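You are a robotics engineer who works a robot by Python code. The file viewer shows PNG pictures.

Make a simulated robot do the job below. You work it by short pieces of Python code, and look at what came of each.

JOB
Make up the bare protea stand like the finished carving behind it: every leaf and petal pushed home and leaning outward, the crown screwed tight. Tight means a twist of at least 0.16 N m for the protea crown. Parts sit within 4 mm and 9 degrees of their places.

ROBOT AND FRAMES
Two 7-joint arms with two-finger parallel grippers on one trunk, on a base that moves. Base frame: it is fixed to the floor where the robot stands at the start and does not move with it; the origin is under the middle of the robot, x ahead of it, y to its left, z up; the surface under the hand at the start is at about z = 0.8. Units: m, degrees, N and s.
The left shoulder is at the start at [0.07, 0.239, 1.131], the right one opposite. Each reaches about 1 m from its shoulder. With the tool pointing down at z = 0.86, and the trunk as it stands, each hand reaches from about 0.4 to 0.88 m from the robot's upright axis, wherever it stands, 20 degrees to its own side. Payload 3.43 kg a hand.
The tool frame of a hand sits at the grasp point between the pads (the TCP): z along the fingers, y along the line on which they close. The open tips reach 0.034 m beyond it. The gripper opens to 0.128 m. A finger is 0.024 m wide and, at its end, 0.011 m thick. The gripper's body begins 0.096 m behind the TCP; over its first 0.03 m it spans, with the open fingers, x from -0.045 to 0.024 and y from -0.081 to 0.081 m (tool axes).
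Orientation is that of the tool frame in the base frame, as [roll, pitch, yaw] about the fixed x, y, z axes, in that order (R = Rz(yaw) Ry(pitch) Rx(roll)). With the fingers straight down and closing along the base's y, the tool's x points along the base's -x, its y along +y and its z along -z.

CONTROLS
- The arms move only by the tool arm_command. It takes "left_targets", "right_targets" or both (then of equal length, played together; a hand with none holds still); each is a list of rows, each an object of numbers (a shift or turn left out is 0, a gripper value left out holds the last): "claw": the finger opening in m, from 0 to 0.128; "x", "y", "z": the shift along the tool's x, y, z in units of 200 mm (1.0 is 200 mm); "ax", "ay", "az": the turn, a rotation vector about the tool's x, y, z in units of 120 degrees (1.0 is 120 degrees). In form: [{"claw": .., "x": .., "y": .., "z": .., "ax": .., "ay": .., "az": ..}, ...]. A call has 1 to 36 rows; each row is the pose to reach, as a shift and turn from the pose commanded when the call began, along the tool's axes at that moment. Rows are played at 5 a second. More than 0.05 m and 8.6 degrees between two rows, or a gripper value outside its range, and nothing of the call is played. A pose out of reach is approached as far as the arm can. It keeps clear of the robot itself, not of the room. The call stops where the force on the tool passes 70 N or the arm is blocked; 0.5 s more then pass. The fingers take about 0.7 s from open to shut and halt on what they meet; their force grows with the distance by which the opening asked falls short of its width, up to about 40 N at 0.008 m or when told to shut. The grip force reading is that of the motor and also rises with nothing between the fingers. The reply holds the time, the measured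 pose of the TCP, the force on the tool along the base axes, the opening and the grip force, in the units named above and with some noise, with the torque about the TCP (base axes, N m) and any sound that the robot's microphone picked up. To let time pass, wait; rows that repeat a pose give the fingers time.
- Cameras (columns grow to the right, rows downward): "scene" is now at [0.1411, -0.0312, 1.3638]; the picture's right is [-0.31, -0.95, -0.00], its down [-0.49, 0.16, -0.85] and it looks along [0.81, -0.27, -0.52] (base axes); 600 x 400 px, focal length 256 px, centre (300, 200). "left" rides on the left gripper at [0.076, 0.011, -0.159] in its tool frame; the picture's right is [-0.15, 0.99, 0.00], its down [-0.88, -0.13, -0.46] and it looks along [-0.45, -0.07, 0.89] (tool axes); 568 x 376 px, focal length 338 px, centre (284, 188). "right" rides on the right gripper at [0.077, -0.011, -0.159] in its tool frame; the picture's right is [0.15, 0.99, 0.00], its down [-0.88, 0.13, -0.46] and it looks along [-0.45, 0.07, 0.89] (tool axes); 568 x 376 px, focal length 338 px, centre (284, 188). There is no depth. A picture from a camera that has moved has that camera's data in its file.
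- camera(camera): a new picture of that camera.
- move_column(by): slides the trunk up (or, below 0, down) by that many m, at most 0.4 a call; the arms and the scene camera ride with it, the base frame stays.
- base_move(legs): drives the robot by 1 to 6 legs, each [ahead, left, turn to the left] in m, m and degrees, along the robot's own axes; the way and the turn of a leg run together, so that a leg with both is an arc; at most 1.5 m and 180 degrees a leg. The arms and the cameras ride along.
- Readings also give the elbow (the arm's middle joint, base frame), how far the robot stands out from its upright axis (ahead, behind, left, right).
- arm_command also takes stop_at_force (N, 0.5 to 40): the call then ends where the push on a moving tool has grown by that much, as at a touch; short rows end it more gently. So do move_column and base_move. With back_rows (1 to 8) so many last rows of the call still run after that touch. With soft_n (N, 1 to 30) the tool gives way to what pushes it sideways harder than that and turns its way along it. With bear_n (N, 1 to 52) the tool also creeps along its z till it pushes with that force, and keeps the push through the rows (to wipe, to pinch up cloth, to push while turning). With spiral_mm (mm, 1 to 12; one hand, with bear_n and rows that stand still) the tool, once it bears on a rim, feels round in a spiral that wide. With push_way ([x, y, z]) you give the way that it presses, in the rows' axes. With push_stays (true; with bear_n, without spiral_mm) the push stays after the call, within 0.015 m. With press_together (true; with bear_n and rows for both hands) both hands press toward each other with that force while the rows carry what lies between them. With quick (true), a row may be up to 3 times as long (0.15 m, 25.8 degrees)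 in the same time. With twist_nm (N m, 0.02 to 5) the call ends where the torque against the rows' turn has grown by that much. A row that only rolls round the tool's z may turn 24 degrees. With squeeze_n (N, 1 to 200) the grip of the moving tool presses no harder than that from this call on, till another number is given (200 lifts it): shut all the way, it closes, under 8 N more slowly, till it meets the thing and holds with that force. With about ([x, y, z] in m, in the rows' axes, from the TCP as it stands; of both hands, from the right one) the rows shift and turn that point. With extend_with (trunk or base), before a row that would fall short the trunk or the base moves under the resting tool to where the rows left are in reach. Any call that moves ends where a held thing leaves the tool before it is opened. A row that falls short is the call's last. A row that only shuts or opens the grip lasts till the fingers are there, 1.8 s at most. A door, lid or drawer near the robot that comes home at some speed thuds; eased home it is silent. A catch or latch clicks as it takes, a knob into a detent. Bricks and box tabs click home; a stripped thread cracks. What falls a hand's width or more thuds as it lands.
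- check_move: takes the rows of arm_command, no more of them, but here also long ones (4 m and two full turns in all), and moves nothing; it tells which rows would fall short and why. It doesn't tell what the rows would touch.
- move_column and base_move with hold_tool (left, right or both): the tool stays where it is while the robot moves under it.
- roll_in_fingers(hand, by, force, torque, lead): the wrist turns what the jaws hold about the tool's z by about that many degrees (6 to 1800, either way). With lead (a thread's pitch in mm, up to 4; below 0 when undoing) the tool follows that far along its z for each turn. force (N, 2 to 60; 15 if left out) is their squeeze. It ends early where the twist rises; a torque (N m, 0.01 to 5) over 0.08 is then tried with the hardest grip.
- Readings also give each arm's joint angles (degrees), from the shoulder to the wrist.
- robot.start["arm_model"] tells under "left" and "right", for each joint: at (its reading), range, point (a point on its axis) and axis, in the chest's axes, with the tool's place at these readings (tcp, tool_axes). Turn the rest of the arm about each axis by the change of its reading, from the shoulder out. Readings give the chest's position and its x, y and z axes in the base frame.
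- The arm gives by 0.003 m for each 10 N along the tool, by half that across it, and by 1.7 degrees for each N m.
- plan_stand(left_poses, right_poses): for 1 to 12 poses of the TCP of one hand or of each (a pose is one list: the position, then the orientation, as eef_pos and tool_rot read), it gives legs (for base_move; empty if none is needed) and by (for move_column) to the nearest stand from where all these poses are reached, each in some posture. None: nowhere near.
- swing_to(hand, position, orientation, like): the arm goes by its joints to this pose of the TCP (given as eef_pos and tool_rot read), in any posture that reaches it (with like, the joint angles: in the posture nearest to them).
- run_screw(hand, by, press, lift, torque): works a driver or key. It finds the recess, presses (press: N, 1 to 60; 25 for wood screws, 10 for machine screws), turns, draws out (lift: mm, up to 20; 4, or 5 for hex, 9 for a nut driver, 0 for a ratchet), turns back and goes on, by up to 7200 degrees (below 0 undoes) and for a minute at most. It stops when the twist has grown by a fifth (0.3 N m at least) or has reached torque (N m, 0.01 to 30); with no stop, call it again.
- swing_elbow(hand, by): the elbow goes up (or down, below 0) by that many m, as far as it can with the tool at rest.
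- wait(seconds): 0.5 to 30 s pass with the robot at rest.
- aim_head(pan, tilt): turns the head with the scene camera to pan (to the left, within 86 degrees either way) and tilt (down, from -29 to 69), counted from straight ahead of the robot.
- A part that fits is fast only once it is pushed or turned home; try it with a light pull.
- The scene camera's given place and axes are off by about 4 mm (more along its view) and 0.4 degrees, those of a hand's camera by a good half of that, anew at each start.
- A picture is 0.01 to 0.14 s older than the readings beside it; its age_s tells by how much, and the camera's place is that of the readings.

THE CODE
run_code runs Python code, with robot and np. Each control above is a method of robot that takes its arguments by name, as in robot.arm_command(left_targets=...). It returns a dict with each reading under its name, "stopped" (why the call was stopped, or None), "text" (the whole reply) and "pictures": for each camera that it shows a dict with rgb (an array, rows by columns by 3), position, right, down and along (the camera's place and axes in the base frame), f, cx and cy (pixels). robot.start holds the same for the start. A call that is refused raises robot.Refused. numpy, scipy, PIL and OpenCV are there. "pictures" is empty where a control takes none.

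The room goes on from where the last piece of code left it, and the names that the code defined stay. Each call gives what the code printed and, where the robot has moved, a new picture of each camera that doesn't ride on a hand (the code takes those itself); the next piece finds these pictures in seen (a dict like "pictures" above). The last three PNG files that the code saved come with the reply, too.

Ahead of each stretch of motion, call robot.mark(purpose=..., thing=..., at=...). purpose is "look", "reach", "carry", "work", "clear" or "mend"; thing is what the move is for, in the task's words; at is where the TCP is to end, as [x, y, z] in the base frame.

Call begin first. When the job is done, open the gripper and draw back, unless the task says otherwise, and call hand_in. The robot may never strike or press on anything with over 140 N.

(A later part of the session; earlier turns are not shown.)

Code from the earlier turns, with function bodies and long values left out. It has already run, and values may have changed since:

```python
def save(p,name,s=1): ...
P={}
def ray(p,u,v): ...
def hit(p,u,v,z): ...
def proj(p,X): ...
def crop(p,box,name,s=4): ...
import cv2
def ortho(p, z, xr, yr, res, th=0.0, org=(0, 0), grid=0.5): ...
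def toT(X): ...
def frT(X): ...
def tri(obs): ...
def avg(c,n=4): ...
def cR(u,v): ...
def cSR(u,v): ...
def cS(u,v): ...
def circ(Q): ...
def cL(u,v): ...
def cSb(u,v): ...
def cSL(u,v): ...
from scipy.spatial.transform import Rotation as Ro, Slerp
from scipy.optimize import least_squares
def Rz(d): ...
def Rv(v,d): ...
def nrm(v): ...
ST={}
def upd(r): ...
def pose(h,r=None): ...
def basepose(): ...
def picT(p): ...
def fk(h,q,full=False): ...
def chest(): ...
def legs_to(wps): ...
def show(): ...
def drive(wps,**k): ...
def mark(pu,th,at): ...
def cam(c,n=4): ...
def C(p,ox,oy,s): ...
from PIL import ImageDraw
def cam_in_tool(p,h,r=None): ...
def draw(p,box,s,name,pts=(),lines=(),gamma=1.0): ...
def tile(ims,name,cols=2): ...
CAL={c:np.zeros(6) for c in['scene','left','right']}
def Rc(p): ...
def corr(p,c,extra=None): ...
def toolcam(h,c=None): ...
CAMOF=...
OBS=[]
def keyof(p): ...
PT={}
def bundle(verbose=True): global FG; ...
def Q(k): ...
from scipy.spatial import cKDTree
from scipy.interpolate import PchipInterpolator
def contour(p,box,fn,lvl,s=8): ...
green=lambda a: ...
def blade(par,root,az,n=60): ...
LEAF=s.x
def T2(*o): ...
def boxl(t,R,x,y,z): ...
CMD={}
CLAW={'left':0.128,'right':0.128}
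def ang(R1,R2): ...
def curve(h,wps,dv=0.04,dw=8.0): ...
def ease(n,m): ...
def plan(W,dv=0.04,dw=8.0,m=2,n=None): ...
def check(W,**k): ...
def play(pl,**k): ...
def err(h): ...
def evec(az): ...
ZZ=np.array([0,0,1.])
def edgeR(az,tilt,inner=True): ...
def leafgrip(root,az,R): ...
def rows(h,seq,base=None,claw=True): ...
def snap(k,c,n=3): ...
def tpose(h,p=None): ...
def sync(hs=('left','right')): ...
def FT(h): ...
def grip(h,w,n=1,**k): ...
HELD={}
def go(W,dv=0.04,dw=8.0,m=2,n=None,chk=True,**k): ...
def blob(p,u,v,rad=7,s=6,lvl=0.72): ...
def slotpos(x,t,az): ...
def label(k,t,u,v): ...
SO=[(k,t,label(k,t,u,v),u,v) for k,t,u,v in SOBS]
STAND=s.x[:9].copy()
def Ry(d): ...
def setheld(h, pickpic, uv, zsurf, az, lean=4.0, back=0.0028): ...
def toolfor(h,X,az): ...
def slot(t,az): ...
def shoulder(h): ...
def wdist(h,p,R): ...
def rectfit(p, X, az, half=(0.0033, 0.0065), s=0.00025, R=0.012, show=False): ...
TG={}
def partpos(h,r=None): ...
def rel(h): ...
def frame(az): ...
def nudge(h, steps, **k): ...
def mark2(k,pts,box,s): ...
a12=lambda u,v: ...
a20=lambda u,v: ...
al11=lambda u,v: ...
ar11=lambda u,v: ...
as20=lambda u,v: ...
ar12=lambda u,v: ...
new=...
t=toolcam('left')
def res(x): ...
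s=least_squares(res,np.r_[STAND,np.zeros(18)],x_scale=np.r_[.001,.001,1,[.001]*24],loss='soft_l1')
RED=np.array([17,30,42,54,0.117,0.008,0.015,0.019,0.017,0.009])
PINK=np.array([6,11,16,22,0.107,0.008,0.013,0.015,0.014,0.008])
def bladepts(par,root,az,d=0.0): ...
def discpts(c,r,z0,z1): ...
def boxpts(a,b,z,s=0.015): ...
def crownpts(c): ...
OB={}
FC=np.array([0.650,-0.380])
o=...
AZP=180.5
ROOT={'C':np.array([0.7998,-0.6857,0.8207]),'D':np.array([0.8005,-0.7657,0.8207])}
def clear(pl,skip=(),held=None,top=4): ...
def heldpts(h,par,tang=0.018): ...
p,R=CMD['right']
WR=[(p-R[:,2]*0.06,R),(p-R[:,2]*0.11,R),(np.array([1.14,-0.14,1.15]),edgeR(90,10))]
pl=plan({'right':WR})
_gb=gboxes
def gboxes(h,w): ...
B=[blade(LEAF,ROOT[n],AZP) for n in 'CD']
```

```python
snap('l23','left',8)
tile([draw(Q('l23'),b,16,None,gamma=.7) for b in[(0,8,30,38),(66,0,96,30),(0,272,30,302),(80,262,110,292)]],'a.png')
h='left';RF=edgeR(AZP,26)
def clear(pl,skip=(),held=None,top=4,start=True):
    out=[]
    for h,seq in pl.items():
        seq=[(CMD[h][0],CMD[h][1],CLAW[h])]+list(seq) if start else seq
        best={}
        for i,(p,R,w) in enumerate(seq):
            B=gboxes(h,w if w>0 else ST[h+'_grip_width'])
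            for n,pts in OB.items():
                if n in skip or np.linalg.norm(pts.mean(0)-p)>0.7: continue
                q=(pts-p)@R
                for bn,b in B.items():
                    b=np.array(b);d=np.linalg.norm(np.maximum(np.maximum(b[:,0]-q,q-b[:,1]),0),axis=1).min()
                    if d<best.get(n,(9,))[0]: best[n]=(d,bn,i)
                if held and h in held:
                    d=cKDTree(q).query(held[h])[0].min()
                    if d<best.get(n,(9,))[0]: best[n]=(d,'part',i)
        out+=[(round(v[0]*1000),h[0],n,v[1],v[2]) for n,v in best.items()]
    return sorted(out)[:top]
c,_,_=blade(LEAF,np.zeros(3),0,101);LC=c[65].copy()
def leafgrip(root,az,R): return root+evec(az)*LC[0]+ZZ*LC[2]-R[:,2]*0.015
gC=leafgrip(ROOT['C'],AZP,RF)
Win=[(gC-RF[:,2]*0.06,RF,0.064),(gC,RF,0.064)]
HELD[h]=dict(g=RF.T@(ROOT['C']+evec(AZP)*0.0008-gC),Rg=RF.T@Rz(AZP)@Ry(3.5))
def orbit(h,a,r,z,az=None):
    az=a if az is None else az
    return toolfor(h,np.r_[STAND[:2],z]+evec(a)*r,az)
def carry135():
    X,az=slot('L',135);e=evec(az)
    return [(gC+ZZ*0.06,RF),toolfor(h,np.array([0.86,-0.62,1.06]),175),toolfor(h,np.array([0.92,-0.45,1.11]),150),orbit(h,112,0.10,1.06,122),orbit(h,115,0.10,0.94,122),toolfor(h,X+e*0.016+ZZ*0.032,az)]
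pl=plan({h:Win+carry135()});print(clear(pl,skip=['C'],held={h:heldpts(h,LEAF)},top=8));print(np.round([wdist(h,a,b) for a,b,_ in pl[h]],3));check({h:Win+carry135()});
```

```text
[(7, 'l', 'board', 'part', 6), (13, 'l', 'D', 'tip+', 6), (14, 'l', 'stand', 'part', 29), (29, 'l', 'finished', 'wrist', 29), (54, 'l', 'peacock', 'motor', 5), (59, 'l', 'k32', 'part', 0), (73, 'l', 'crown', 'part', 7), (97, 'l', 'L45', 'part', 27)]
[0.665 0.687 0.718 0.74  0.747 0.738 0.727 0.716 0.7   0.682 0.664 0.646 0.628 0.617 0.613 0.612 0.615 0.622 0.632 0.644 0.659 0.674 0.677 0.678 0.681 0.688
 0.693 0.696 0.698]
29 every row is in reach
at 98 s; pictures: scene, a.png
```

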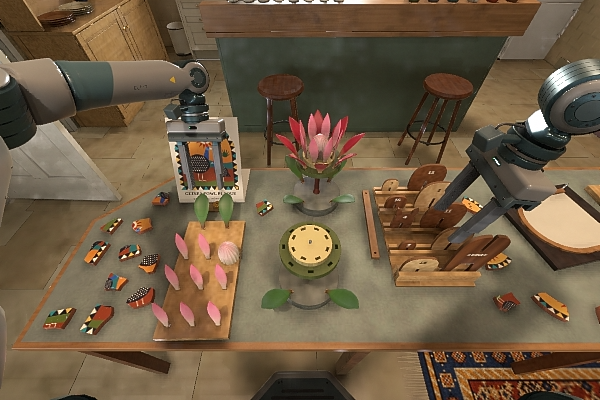

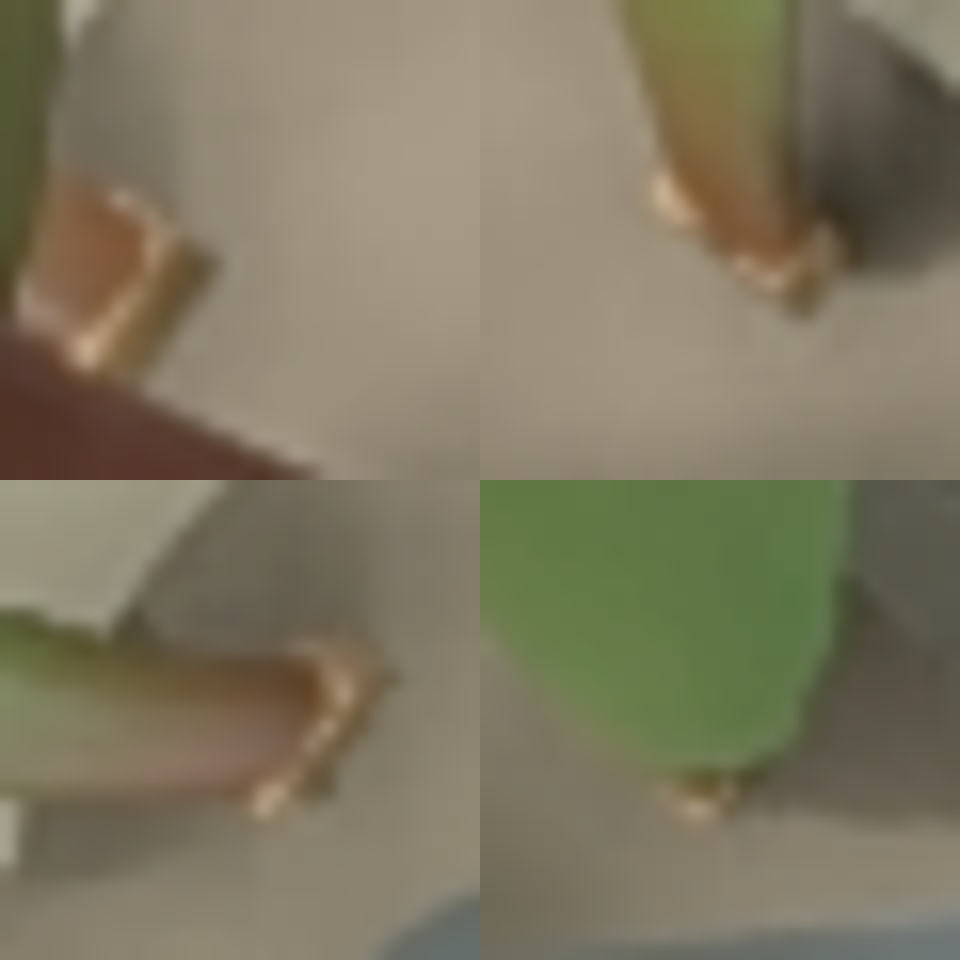

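```python
gC=gC+[0,0.0007,0]
mark('reach','leaf',gC)
go({h:[(gC-RF[:,2]*0.06,RF,0.064),(gC,RF,0.064)]},dv=0.035)
snap('l24','left',4)
def leafcenter(h,k):
    # lateral offset of the leaf from the tool's middle plane (m, along tool y), from its outline at the widest part
    t=toolcam(h);t['rgb']=P[k]['rgb'];ys=np.arange(-0.031,0.031,0.0001);o=[]
    for x in(-0.002,0,0.002):
        uv=proj(t,np.c_[np.full_like(ys,x),ys,np.full_like(ys,0.015)])-0.5
        a=cv2.remap(t['rgb'],uv[None,:,0].astype(np.float32),uv[None,:,1].astype(np.float32),cv2.INTER_LINEAR)[0].astype(float)
        g=(a[:,1]-a[:,2])/(a[:,1]+a[:,2]+1)+(a[:,1]-a[:,0])/(a[:,1]+a[:,0]+1);g=np.convolve(g,np.ones(7)/7,'same');dg=np.gradient(g)
        i=(np.abs(ys+0.0242)<0.004);j=(np.abs(ys-0.0242)<0.004);o.append((ys[i][np.argmax(dg[i])],ys[j][np.argmin(dg[j])]))
    return np.array(o)
o=leafcenter(h,'l24');print(o,o.mean())
draw(Q('l24'),(184,60,384,260),5,'a.png',lines=[x for b in B for x in b])
```

```text
["left joints allow a turn about the tool's z of: [10.0, -340.0]"]
[[-0.0233  0.0256]
 [-0.0227  0.0252]
 [-0.0222  0.0245]] 0.0011833333333331382
at 101 s; pictures: scene, a.png
```

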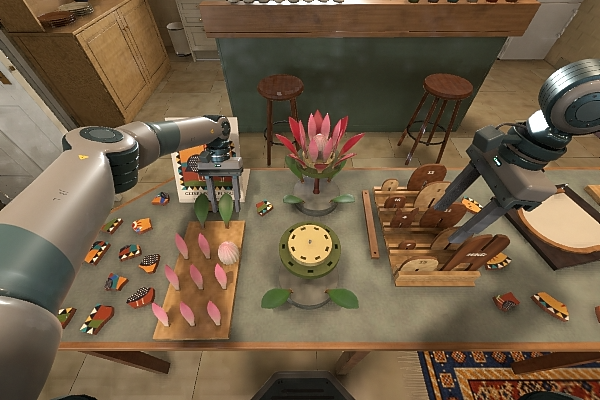

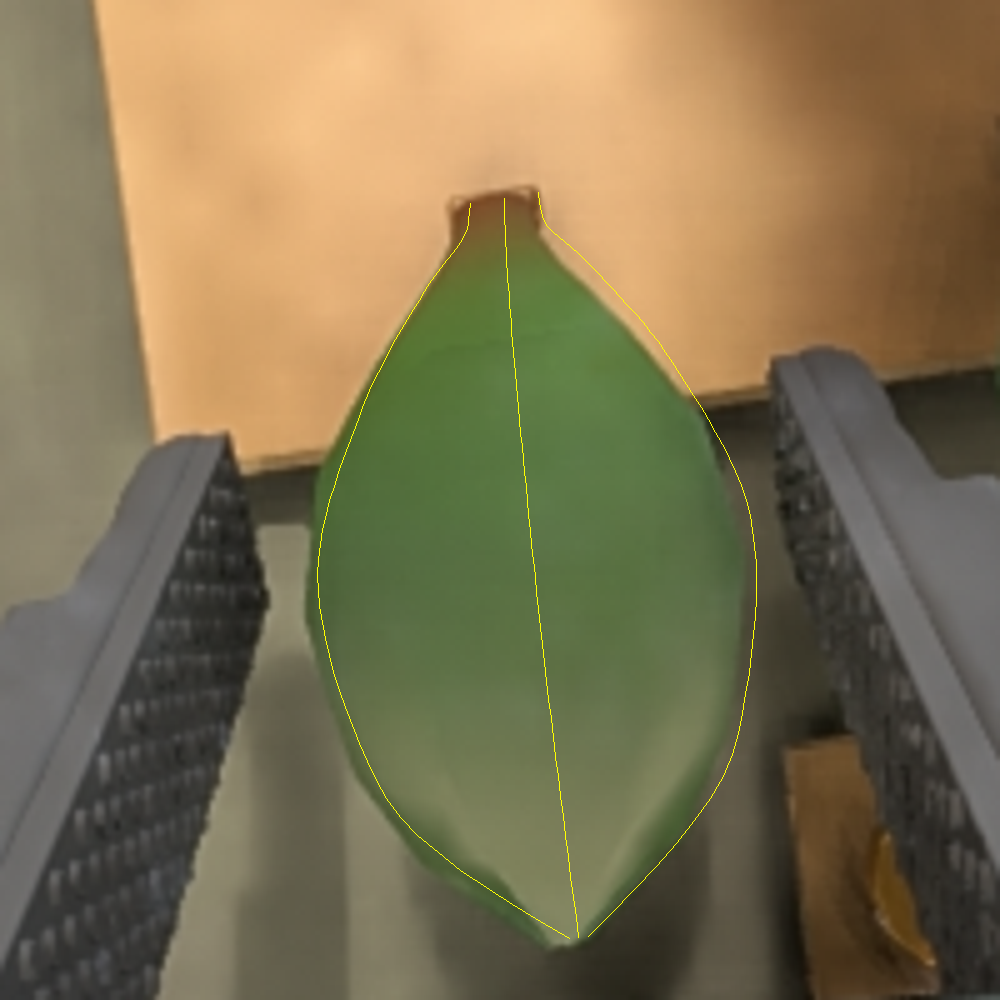

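```python
grip(h,0.0,squeeze_n=40);print(ST['left_grip_width'],*FT(h))
snap('l25','left',3)
X,az=slot('L',135);TG[h]=(X,az)
mark('carry','leaf',toolfor(h,X,az)[0])
go({h:[(gC+ZZ*0.022,RF)]},dv=0.008,m=1,stop_at_force=8)
assert not ST['stopped']
go({h:carry135()});print(rel(h));del OB['C']
snap('l26','left',5)
tile([draw(Q(k),(180,0,400,140),3,None,gamma=.7) for k in['l25','l26']]+[draw(Q(k),(260,75,315,120),12,None,gamma=.7) for k in['l25','l26']],'a.png')
```

```text
0.0469 [-0.915   1.4638 -0.4   ] [0.0963 0.082  0.08  ]
["left joints allow a turn about the tool's z of: [10.0, -330.0]"]
["left joints allow a turn about the tool's z of: [20.0, -330.0]"]
part(cam) [14.3 -1.3 30.7] part(eef) [14.2 -0.9 30.4] cmd [16.  0. 32.] F [ 0.5  0.8 -0.8] T [-0.    0.02  0.  ] w 0.0469
at 109 s; pictures: scene, a.png
```

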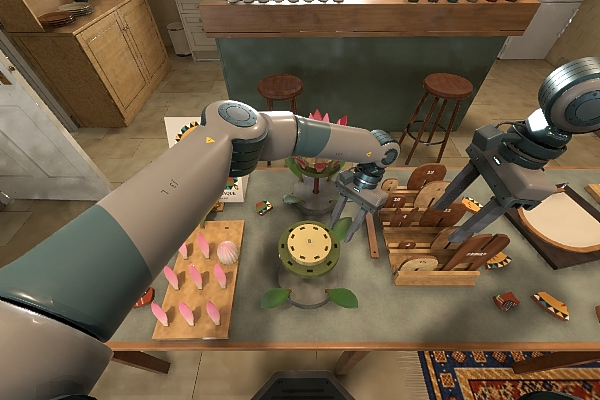

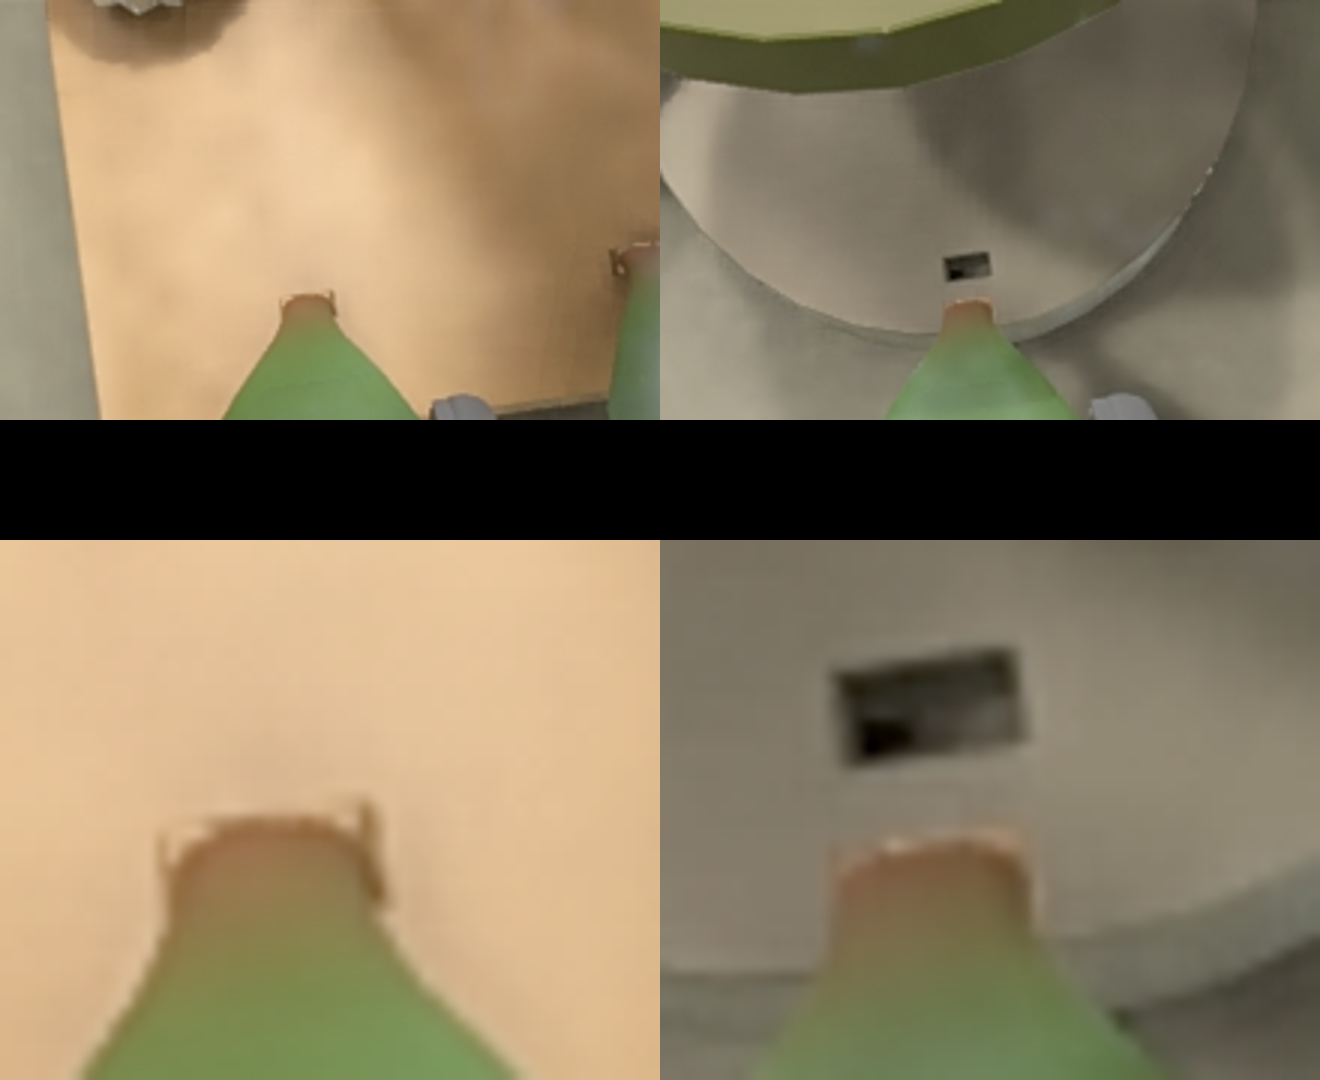

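```python
def setheld(h,pickpic,uv,zsurf,az,lean=3.5,back=0.003,up=0.0035):
    t,R=tpose(h,P[pickpic]);X=hit(Q(pickpic),*uv,zsurf+up)+evec(az)*back-ZZ*up
    HELD[h]=dict(g=R.T@(X-t),Rg=R.T@Rz(az)@Ry(lean));return HELD[h]
print(setheld(h,'l25',(282.4,99.6),0.8207,AZP,lean=2.8)['g'])
TG[h]=(hit(Q('l26'),282.5,88.9,STAND[8]),az);print(TG[h][0]-X);X=TG[h][0]
p,R=tpose(h,P['l26']);dR=np.degrees(Ro.from_matrix(R@CMD[h][1].T).as_rotvec());print(dR)
Rm=Ro.from_matrix([R,CMD[h][1],pose(h)[1]]).mean().as_matrix()
CMD[h]=(partpos(h,(p,R))-Rm@HELD[h]['g'],Rm)
go({h:[toolfor(h,X+ZZ*0.022,az)]},dv=0.012,m=1);print(rel(h))
snap('l27','left',5)
def slotline(X,az,hx=0.00325,hy=0.00635):
    M=frame(az);return [X+M[0]*a*hx+M[1]*b*hy for a,b in[(1,1),(1,-1),(-1,-1),(-1,1),(1,1)]]
pp=partpos(h,tpose(h,P['l27']));pp[2]=STAND[8]
tile([draw(Q('l27'),(260,80,310,125),12,None,gamma=.7),draw(Q('l27'),(260,80,310,125),12,None,gamma=.7,lines=[slotline(pp,az)])],'a.png')
```

```text
[0.0183 0.0007 0.0896]
[0.0008 0.0003 0.    ]
[-0.0995  0.0004 -0.318 ]
["left joints allow a turn about the tool's z of: [20.0, -270.0]"]
part(cam) [-0.6 -0.2 23.4] part(eef) [-1.9 -0.2 22.9] cmd [-0. -0. 22.] F [ 0.5 -1.3 -0.6] T [ 0.01 -0.04 -0.01] w 0.0469
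at 110 s; pictures: scene, a.png
```

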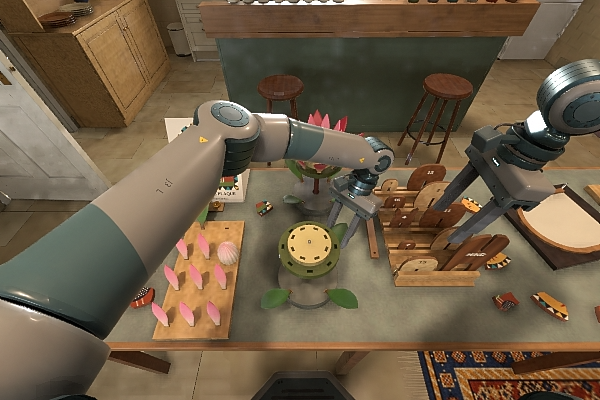

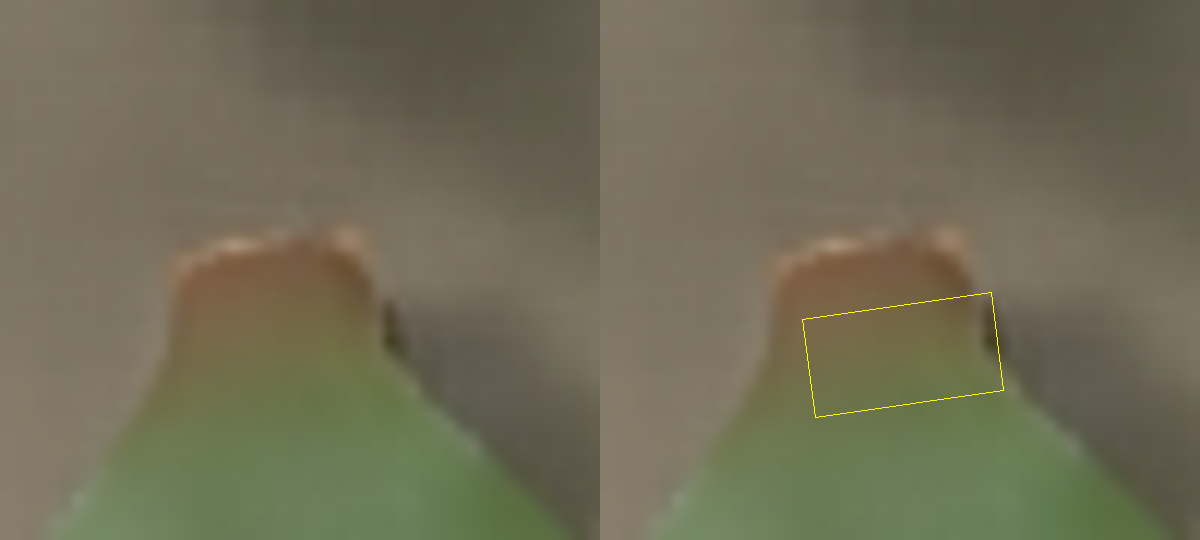

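```python
def lower(h,d=(0,0),top=22.5,F=7.0,over=7):
    zs=np.r_[np.arange(1.2,7,1.2),np.arange(8,top-3,2.5),np.arange(top-3,top+over,1.2)]
    r=nudge(h,[(d[0],d[1],-z) for z in zs],stop_at_force=F);print(rel(h));return r
mark('work','leaf',toolfor(h,X,az)[0])
lower(h,(0.4,0.35))
snap('l28','left',4)
tile([draw(Q(k),(180,0,400,140),3,None,gamma=.7) for k in['l27','l28']],'a.png')
```

```text
STOPPED stopped in row 16 (left hand): the force on the tool changed by as much as was asked; the commanded pose now lies on the row's line, as far along as the tool got
["left joints allow a turn about the tool's z of: [20.0, -280.0]", "stopped in row 16 (left hand): the force on the tool changed by as much as was asked; the commanded pose now lies on the row's line, as far along as the tool got"]
part(cam) [-0.6  0.   2.3] part(eef) [-0.7  1.2  1.9] cmd [-0.6  0.5  2.1] F [ 0.6 -0.5  0.9] T [ 0.03 -0.   -0.02] w 0.0469
at 113 s; pictures: scene, a.png
```

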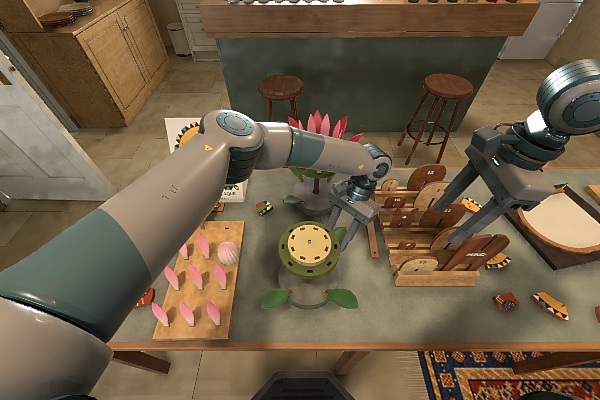

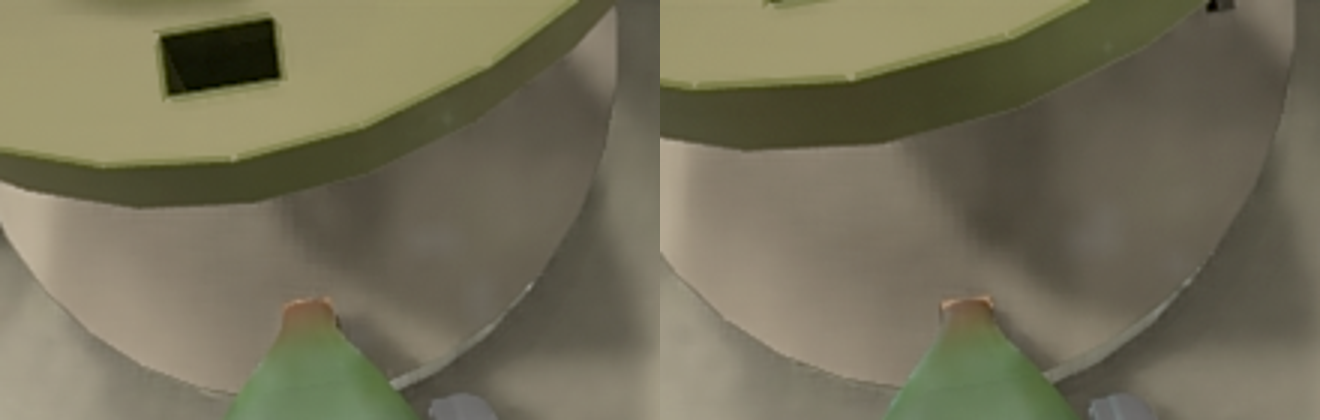

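```python
OB['L135']=bladepts(LEAF,X,az)
p,R=CMD[h];gD=leafgrip(ROOT['D'],AZP,RF)+[0,0.0012,0]
W={h:[(p+ZZ*0.07+[0.005,0,0],R,0.066),(np.array([0.905,-0.37,1.10]),edgeR(145,22)),(np.array([0.86,-0.58,1.10]),edgeR(170,24)),(gD-RF[:,2]*0.09+[0.02,0.01,0],RF,0.066),(gD-RF[:,2]*0.04,RF,0.066),(gD,RF,0.066)]}
CLAW[h]=0.066;pl=plan(W);print(clear(pl,top=6));check(W)
mark('clear','leaf',p+ZZ*0.07)
grip(h,0.066,squeeze_n=200)
mark('reach','leaf',gD)
go(W)
snap('l29','left',4);o=leafcenter(h,'l29');print(o.mean())
draw(Q('l29'),(184,60,384,260),4,'a.png',lines=[x for b in B for x in b])
```

```text
[(7, 'l', 'D', 'tip+', 22), (8, 'l', 'L135', 'tip-', 0), (11, 'l', 'stand', 'tip+', 4), (23, 'l', 'finished', 'wrist', 0), (45, 'l', 'board', 'tip+', 22), (54, 'l', 'peacock', 'motor', 21)]
22 every row is in reach
["left joints allow a turn about the tool's z of: [0.0, -340.0]"]
0.0018166666666664683
at 120 s; pictures: scene, a.png
```

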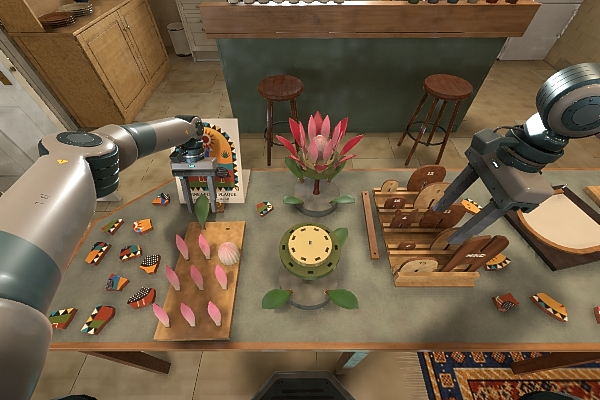

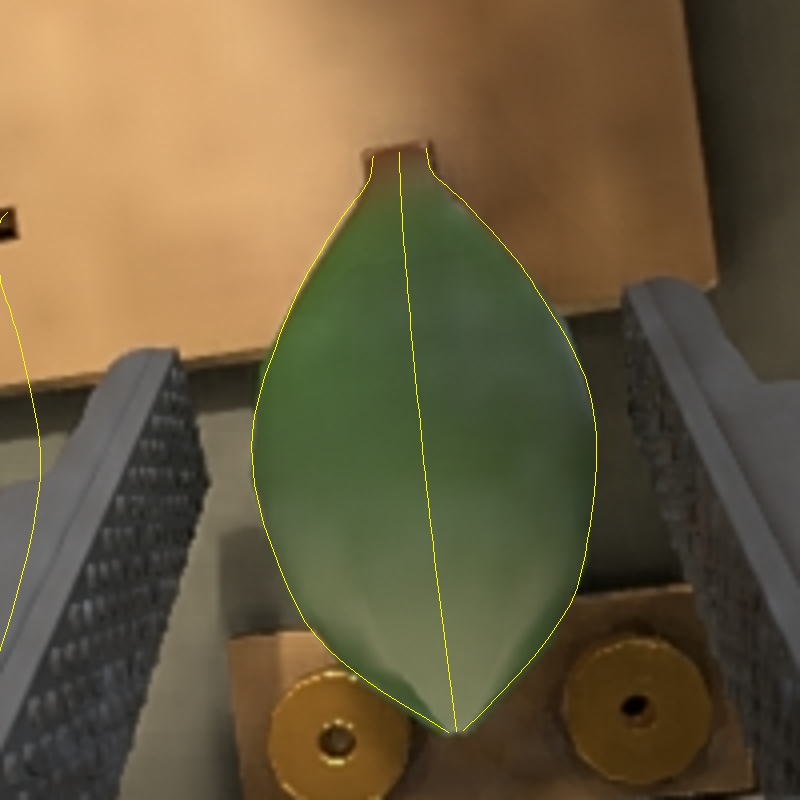

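```python
gD=gD+RF[:,1]*0.0012
play({h:[(gD,RF,0.058)]});grip(h,0.0,squeeze_n=40);print(ST['left_grip_width'],*FT(h))
snap('l30','left',3)
X,az=slot('L',225);TG[h]=(X,az);e=evec(az)
mark('carry','leaf',toolfor(h,X,az)[0])
go({h:[(gD+ZZ*0.022,RF)]},dv=0.008,m=1,stop_at_force=8)
assert not ST['stopped']
del OB['D']
W={h:[(gD+[0.005,0.02,0.07],RF),toolfor(h,np.array([0.83,-0.60,0.93]),205),toolfor(h,X+e*0.035+ZZ*0.06+[0,-0.01,0],az),toolfor(h,X+e*0.016+ZZ*0.032,az)]}
cl=clear(plan(W),held={h:heldpts(h,LEAF)},top=6,skip=['board']);print(cl);assert cl[0][0]>8
go(W);print(rel(h))
snap('l31','left',5)
tile([draw(Q(k),(260,75,315,120),12,None,gamma=.7) for k in['l30','l31']],'a.png')
```

```text
["left joints allow a turn about the tool's z of: [0.0, -340.0]"]
0.0468 [-0.0871 -1.653   0.2   ] [-0.0669  0.0053 -0.05  ]
["left joints allow a turn about the tool's z of: [0.0, -340.0]"]
[(14, 'l', 'stand', 'part', 11), (59, 'l', 'finished', 'body', 11), (66, 'l', 'peacock', 'motor', 0), (70, 'l', 'crown', 'part', 5), (78, 'l', 'k32', 'part', 4), (96, 'l', 'k31', 'part', 2)]
["left joints allow a turn about the tool's z of: [90.0, -270.0]"]
part(cam) [16.5  0.1 32.6] part(eef) [15.2  0.2 31.7] cmd [16. -0. 32.] F [-0.8 -0.1 -0.1] T [0.04 0.02 0.  ] w 0.0468
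at 126 s; pictures: scene, a.png
```

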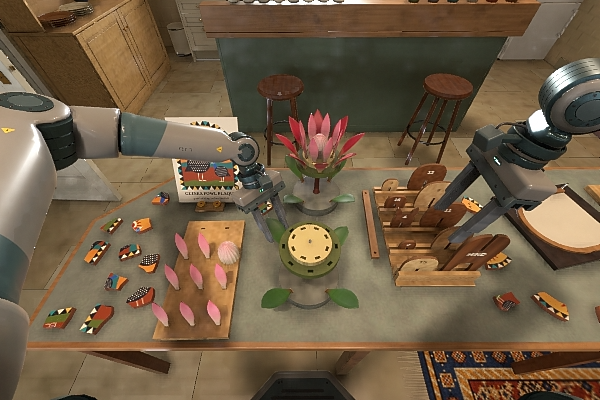

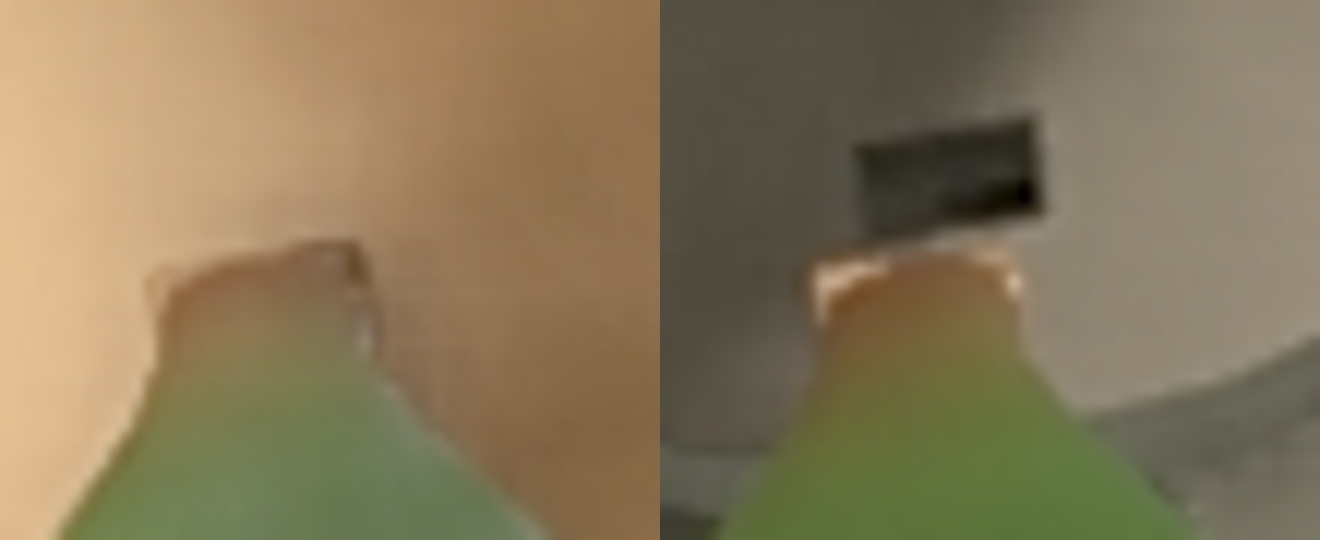

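```python
print(setheld(h,'l30',(281.0,96.2),0.8207,AZP,lean=3.3)['g'])
TG[h]=(hit(Q('l31'),284.2,90.0,STAND[8]),az);print(TG[h][0]-X);X=TG[h][0]
def rebase(h,k):
    p,R=tpose(h,P[k]);Rm=Ro.from_matrix([R,CMD[h][1],pose(h)[1]]).mean().as_matrix()
    CMD[h]=(partpos(h,(p,R))-Rm@HELD[h]['g'],Rm)
rebase(h,'l31')
go({h:[toolfor(h,X+ZZ*0.022,az)]},dv=0.012,m=1);print(rel(h))
snap('l32','left',5)
pp=partpos(h,tpose(h,P['l32']));pp[2]=STAND[8]
tile([draw(Q('l32'),(260,80,310,125),12,None,gamma=.7),draw(Q('l32'),(260,80,310,125),12,None,gamma=.7,lines=[slotline(pp,az)])],'a.png')
```

```text
[ 0.02   -0.0001  0.0934]
[ 0.0013 -0.0003  0.    ]
["left joints allow a turn about the tool's z of: [90.0, -270.0]"]
part(cam) [ 0.4 -2.  22. ] part(eef) [ 0.2 -0.7 21.1] cmd [ 0. -0. 22.] F [-0.1 -0.6  0.2] T [-0.02 -0.   -0.02] w 0.0468
at 128 s; pictures: scene, a.png
```

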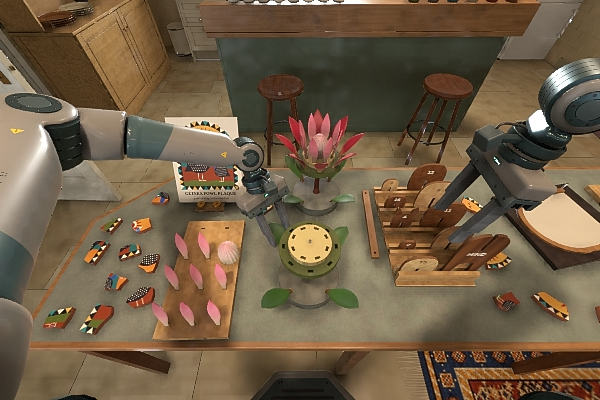

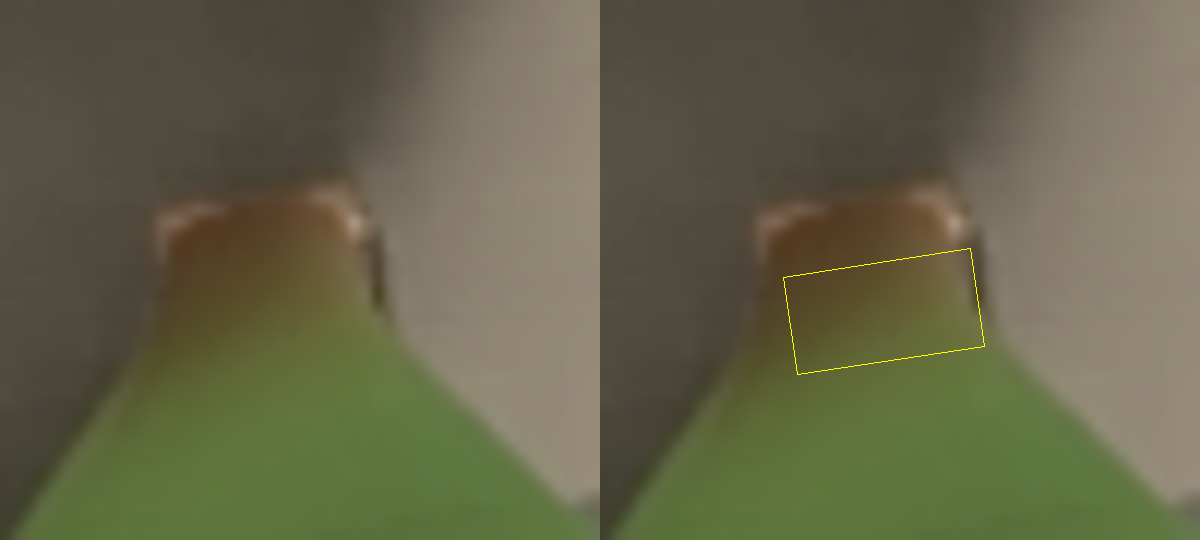

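```python
mark('work','leaf',toolfor(h,X,az)[0])
lower(h,(-1.1,0.7),top=22)
snap('l33','left',4)
tile([draw(Q(k),(180,0,400,140),3,None,gamma=.7) for k in['l32','l33']],'a.png')
draw(Q('l13'),(0,150,170,290),7,'b.png')
```

```text
STOPPED stopped in row 17 (left hand): the force on the tool changed by as much as was asked; the commanded pose now lies on the row's line, as far along as the tool got
["left joints allow a turn about the tool's z of: [90.0, -270.0]", "stopped in row 17 (left hand): the force on the tool changed by as much as was asked; the commanded pose now lies on the row's line, as far along as the tool got"]
part(cam) [ 1.  -0.6  1. ] part(eef) [0.9 0.5 1. ] cmd [ 1.  -0.2  1. ] F [2.  0.3 0.8] T [ 0.02 -0.14  0.  ] w 0.0468
at 131 s; pictures: scene, a.png, b.png
```

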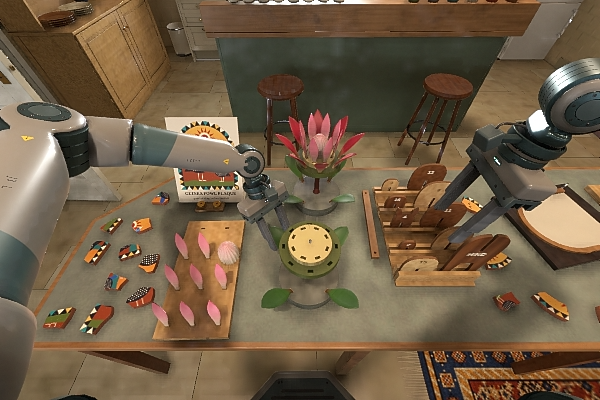

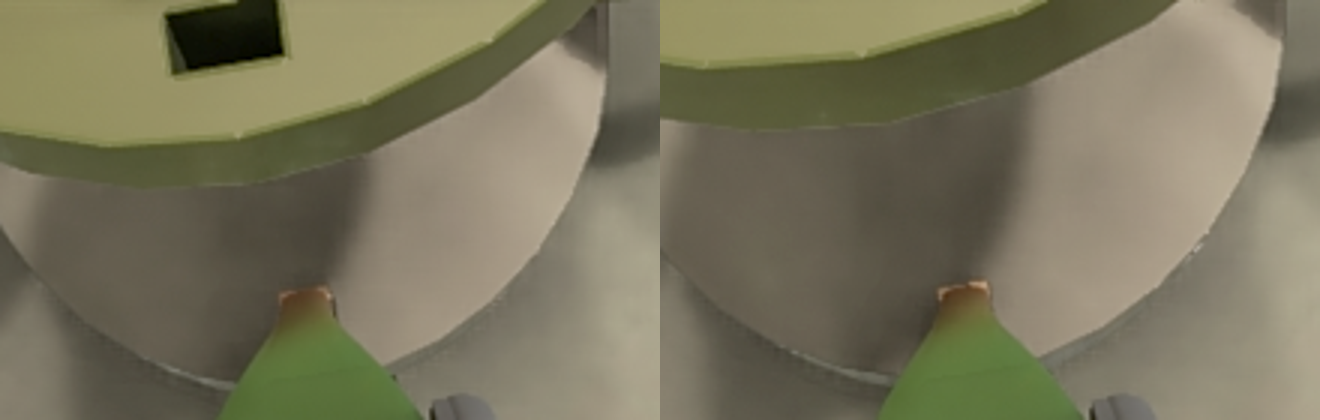

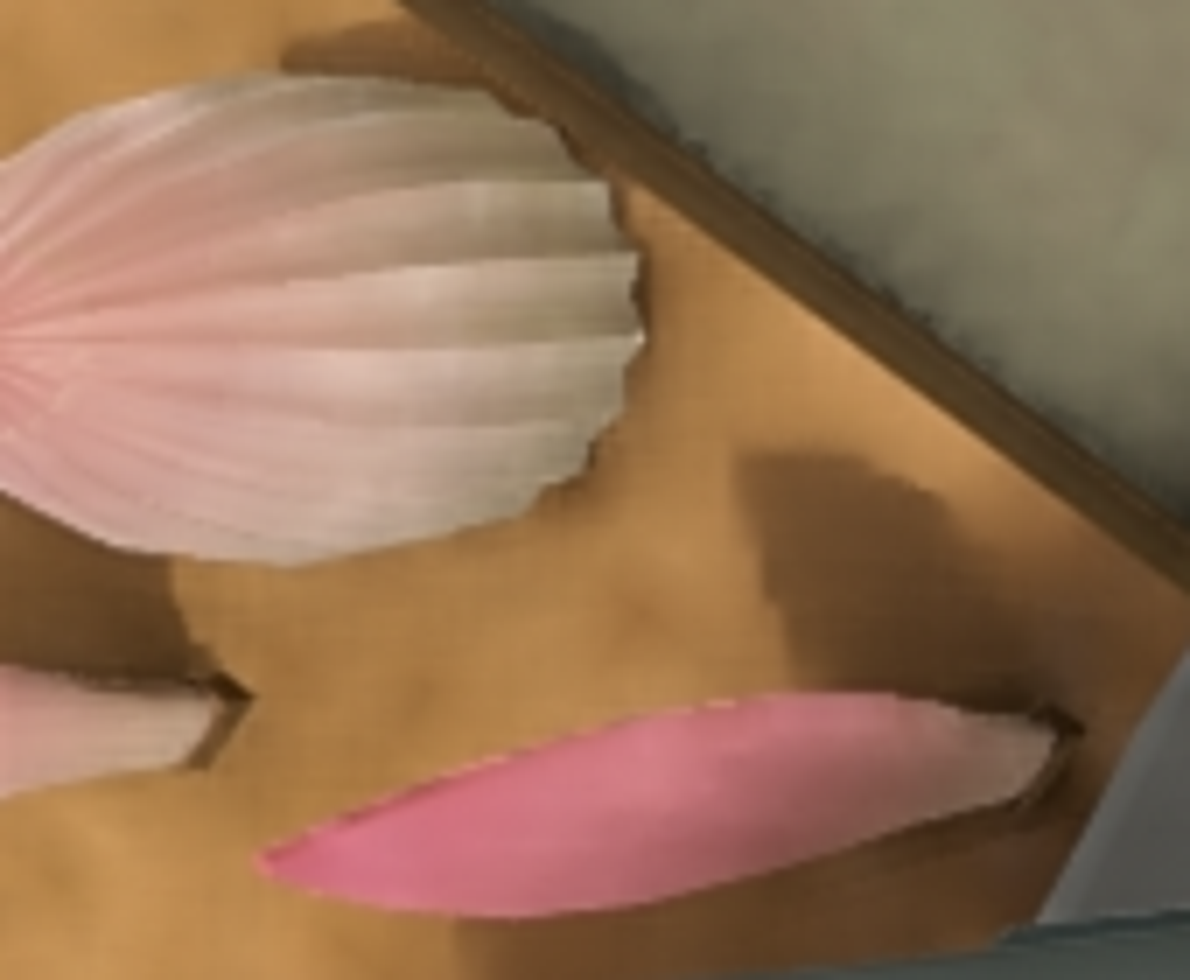

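```python
OB['L225']=bladepts(LEAF,X,az)
p,R=CMD[h];RCr=edgeR(270,0);print(RCr)
gK=ROOT['crown']+ZZ*0.041
W={h:[(p+ZZ*0.06-R[:,2]*0.005,R,0.068),(np.array([0.895,-0.60,1.005]),edgeR(255,8),0.074),(gK+ZZ*0.10,RCr,0.076)]}
CLAW[h]=0.066;pl=plan(W);print(clear(pl,top=6));print(clear({h:[(gK+ZZ*z,RCr,0.076) for z in(0.05,0.02,0)]},start=False))
mark('clear','leaf',p+ZZ*0.06)
grip(h,0.066,squeeze_n=200)
mark('reach','protea crown',gK)
go(W,dv=0.03)
snap('l34','left',6);snap('s34','scene',4)
draw(Q('l34'),(134,0,434,260),4,'a.png',pts=[PT['crown'],ROOT['crown']])
```

```text
[[ 0.  1. -0.]
 [ 1. -0. -0.]
 [ 0.  0. -1.]]
[(8, 'l', 'L225', 'tip+', 1), (22, 'l', 'k23', 'tip+', 11), (37, 'l', 'stand', 'tip+', 3), (46, 'l', 'crown', 'tip+', 11), (53, 'l', 'k32', 'tip-', 11), (55, 'l', 'k22', 'tip+', 11)]
[(7, 'l', 'crown', 'tip+', 2), (8, 'l', 'board', 'tip-', 2), (16, 'l', 'k23', 'fin+', 0), (38, 'l', 'k32', 'motor', 2)]
["left joints allow a turn about the tool's z of: [160.0, -180.0]"]
at 135 s; pictures: scene, a.png
```

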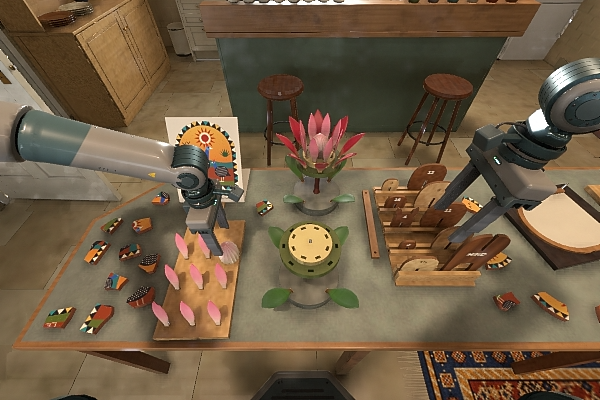

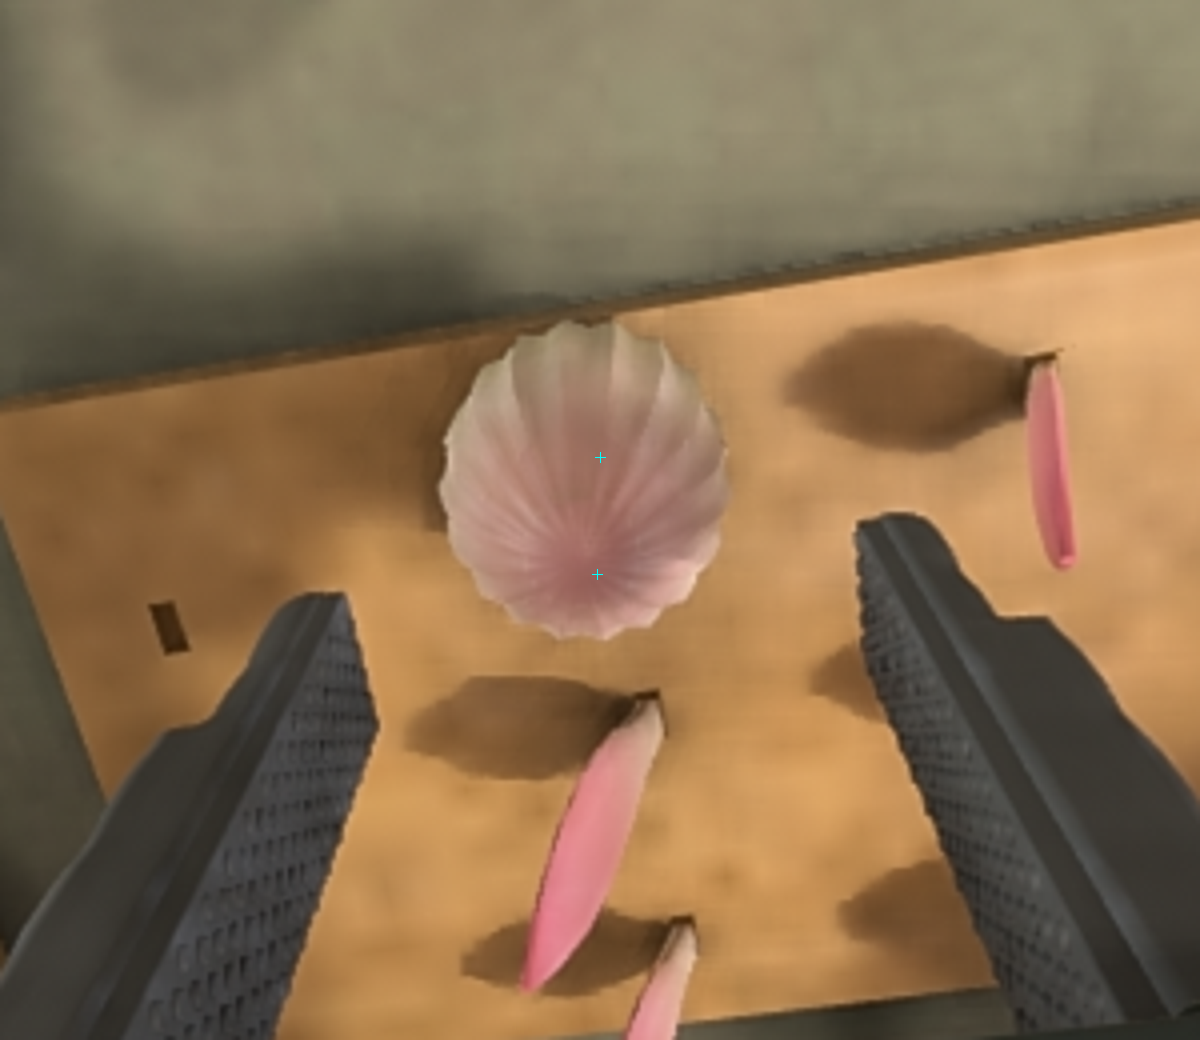

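```python
def radial_outline(k,c0,rmin,rmax,angs):
    p=P[k];o=[]
    for a in angs:
        rs=np.arange(rmin,rmax,0.1);u=c0[0]+rs*np.cos(a)-0.5;v=c0[1]+rs*np.sin(a)-0.5
        im=cv2.remap(p['rgb'],u[None].astype(np.float32),v[None].astype(np.float32),cv2.INTER_LINEAR)[0].astype(float)
        g=(im[:,1]-im[:,2])/(im[:,1]+im[:,2]+1);g=np.convolve(g,np.ones(9)/9,'same');d=np.gradient(g)[8:-8];i=np.argmax(d)
        if d[i]>0.004 and g[min(i+8+15,len(g)-1)]>0.16: o.append((u[i+8]+.5,v[i+8]+.5))
    return np.array(o)
angs=np.radians(np.arange(0,360,2))
CO={'l34':radial_outline('l34',(134+585/4,480/4),30,46,angs),'l20':radial_outline('l20',(274.5,214.3),20,31,angs),'l23':radial_outline('l23',(252,85),21,34,angs),'l13':radial_outline('l13',(45,195),28,55,angs),'l12':radial_outline('l12',(242.6,87),13,23,angs)}
from scipy.spatial import ConvexHull
ZK=np.array([0,0.012,0.025,0.04,0.055,0.068])
def crownsil(p,c,r):
    zs=np.linspace(0,0.068,24);rr=PchipInterpolator(ZK,r)(zs);a=np.linspace(0,2*np.pi,72,endpoint=False)
    X=np.stack([c[0]+rr[:,None]*np.cos(a),c[1]+rr[:,None]*np.sin(a),np.repeat(0.8207+zs[:,None],72,1)],-1).reshape(-1,3)
    return ConvexHull(proj(p,X))
ks=list(CO)
def res(x):
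    r=[]
    for i,k in enumerate(ks):
        H=crownsil(Q(k),x[:2]+x[8+2*i:10+2*i],x[2:8]);r+=list((CO[k]@H.equations[:,:2].T+H.equations[:,2]).max(1)/0.7)
    r+=list(x[8:]/0.0002);r+=list(np.diff(x[2:8],2)/0.003);return np.array(r)
s=least_squares(res,np.r_[0.904,-0.66,0.026,0.029,0.029,0.026,0.019,0.008,np.zeros(2*len(ks))],x_scale=0.001,loss='cauchy');print(s.x[:8],s.x[8:].reshape(-1,2)*1000);CK=s.x
ims=[]
for i,k in enumerate(ks):
    c0=CO[k].mean(0).astype(int);c0[0]=max(c0[0],55);box=(c0[0]-55,c0[1]-55,c0[0]+55,c0[1]+55);im=draw(Q(k),box,4,None);d=ImageDraw.Draw(im)
    H=crownsil(Q(k),CK[:2]+CK[8+2*i:10+2*i],CK[2:8]);v=(H.points[H.vertices]-box[:2])*4;d.line([tuple(x) for x in v]+[tuple(v[0])],fill=(0,255,255))
    for u in (CO[k]-box[:2])*4: d.point(tuple(u),fill=(0,0,255))
    ims.append(im)
tile(ims,'a.png',3)
```

```text
[ 0.9018 -0.6587  0.0292  0.0302  0.03    0.0271  0.0199  0.0125] [[ 0.7346 -0.1797]
 [ 0.0014  0.1276]
 [-0.6804  2.0866]
 [-0.8192  0.0554]
 [ 0.0551 -0.6034]]
at 135 s; pictures: a.png
```

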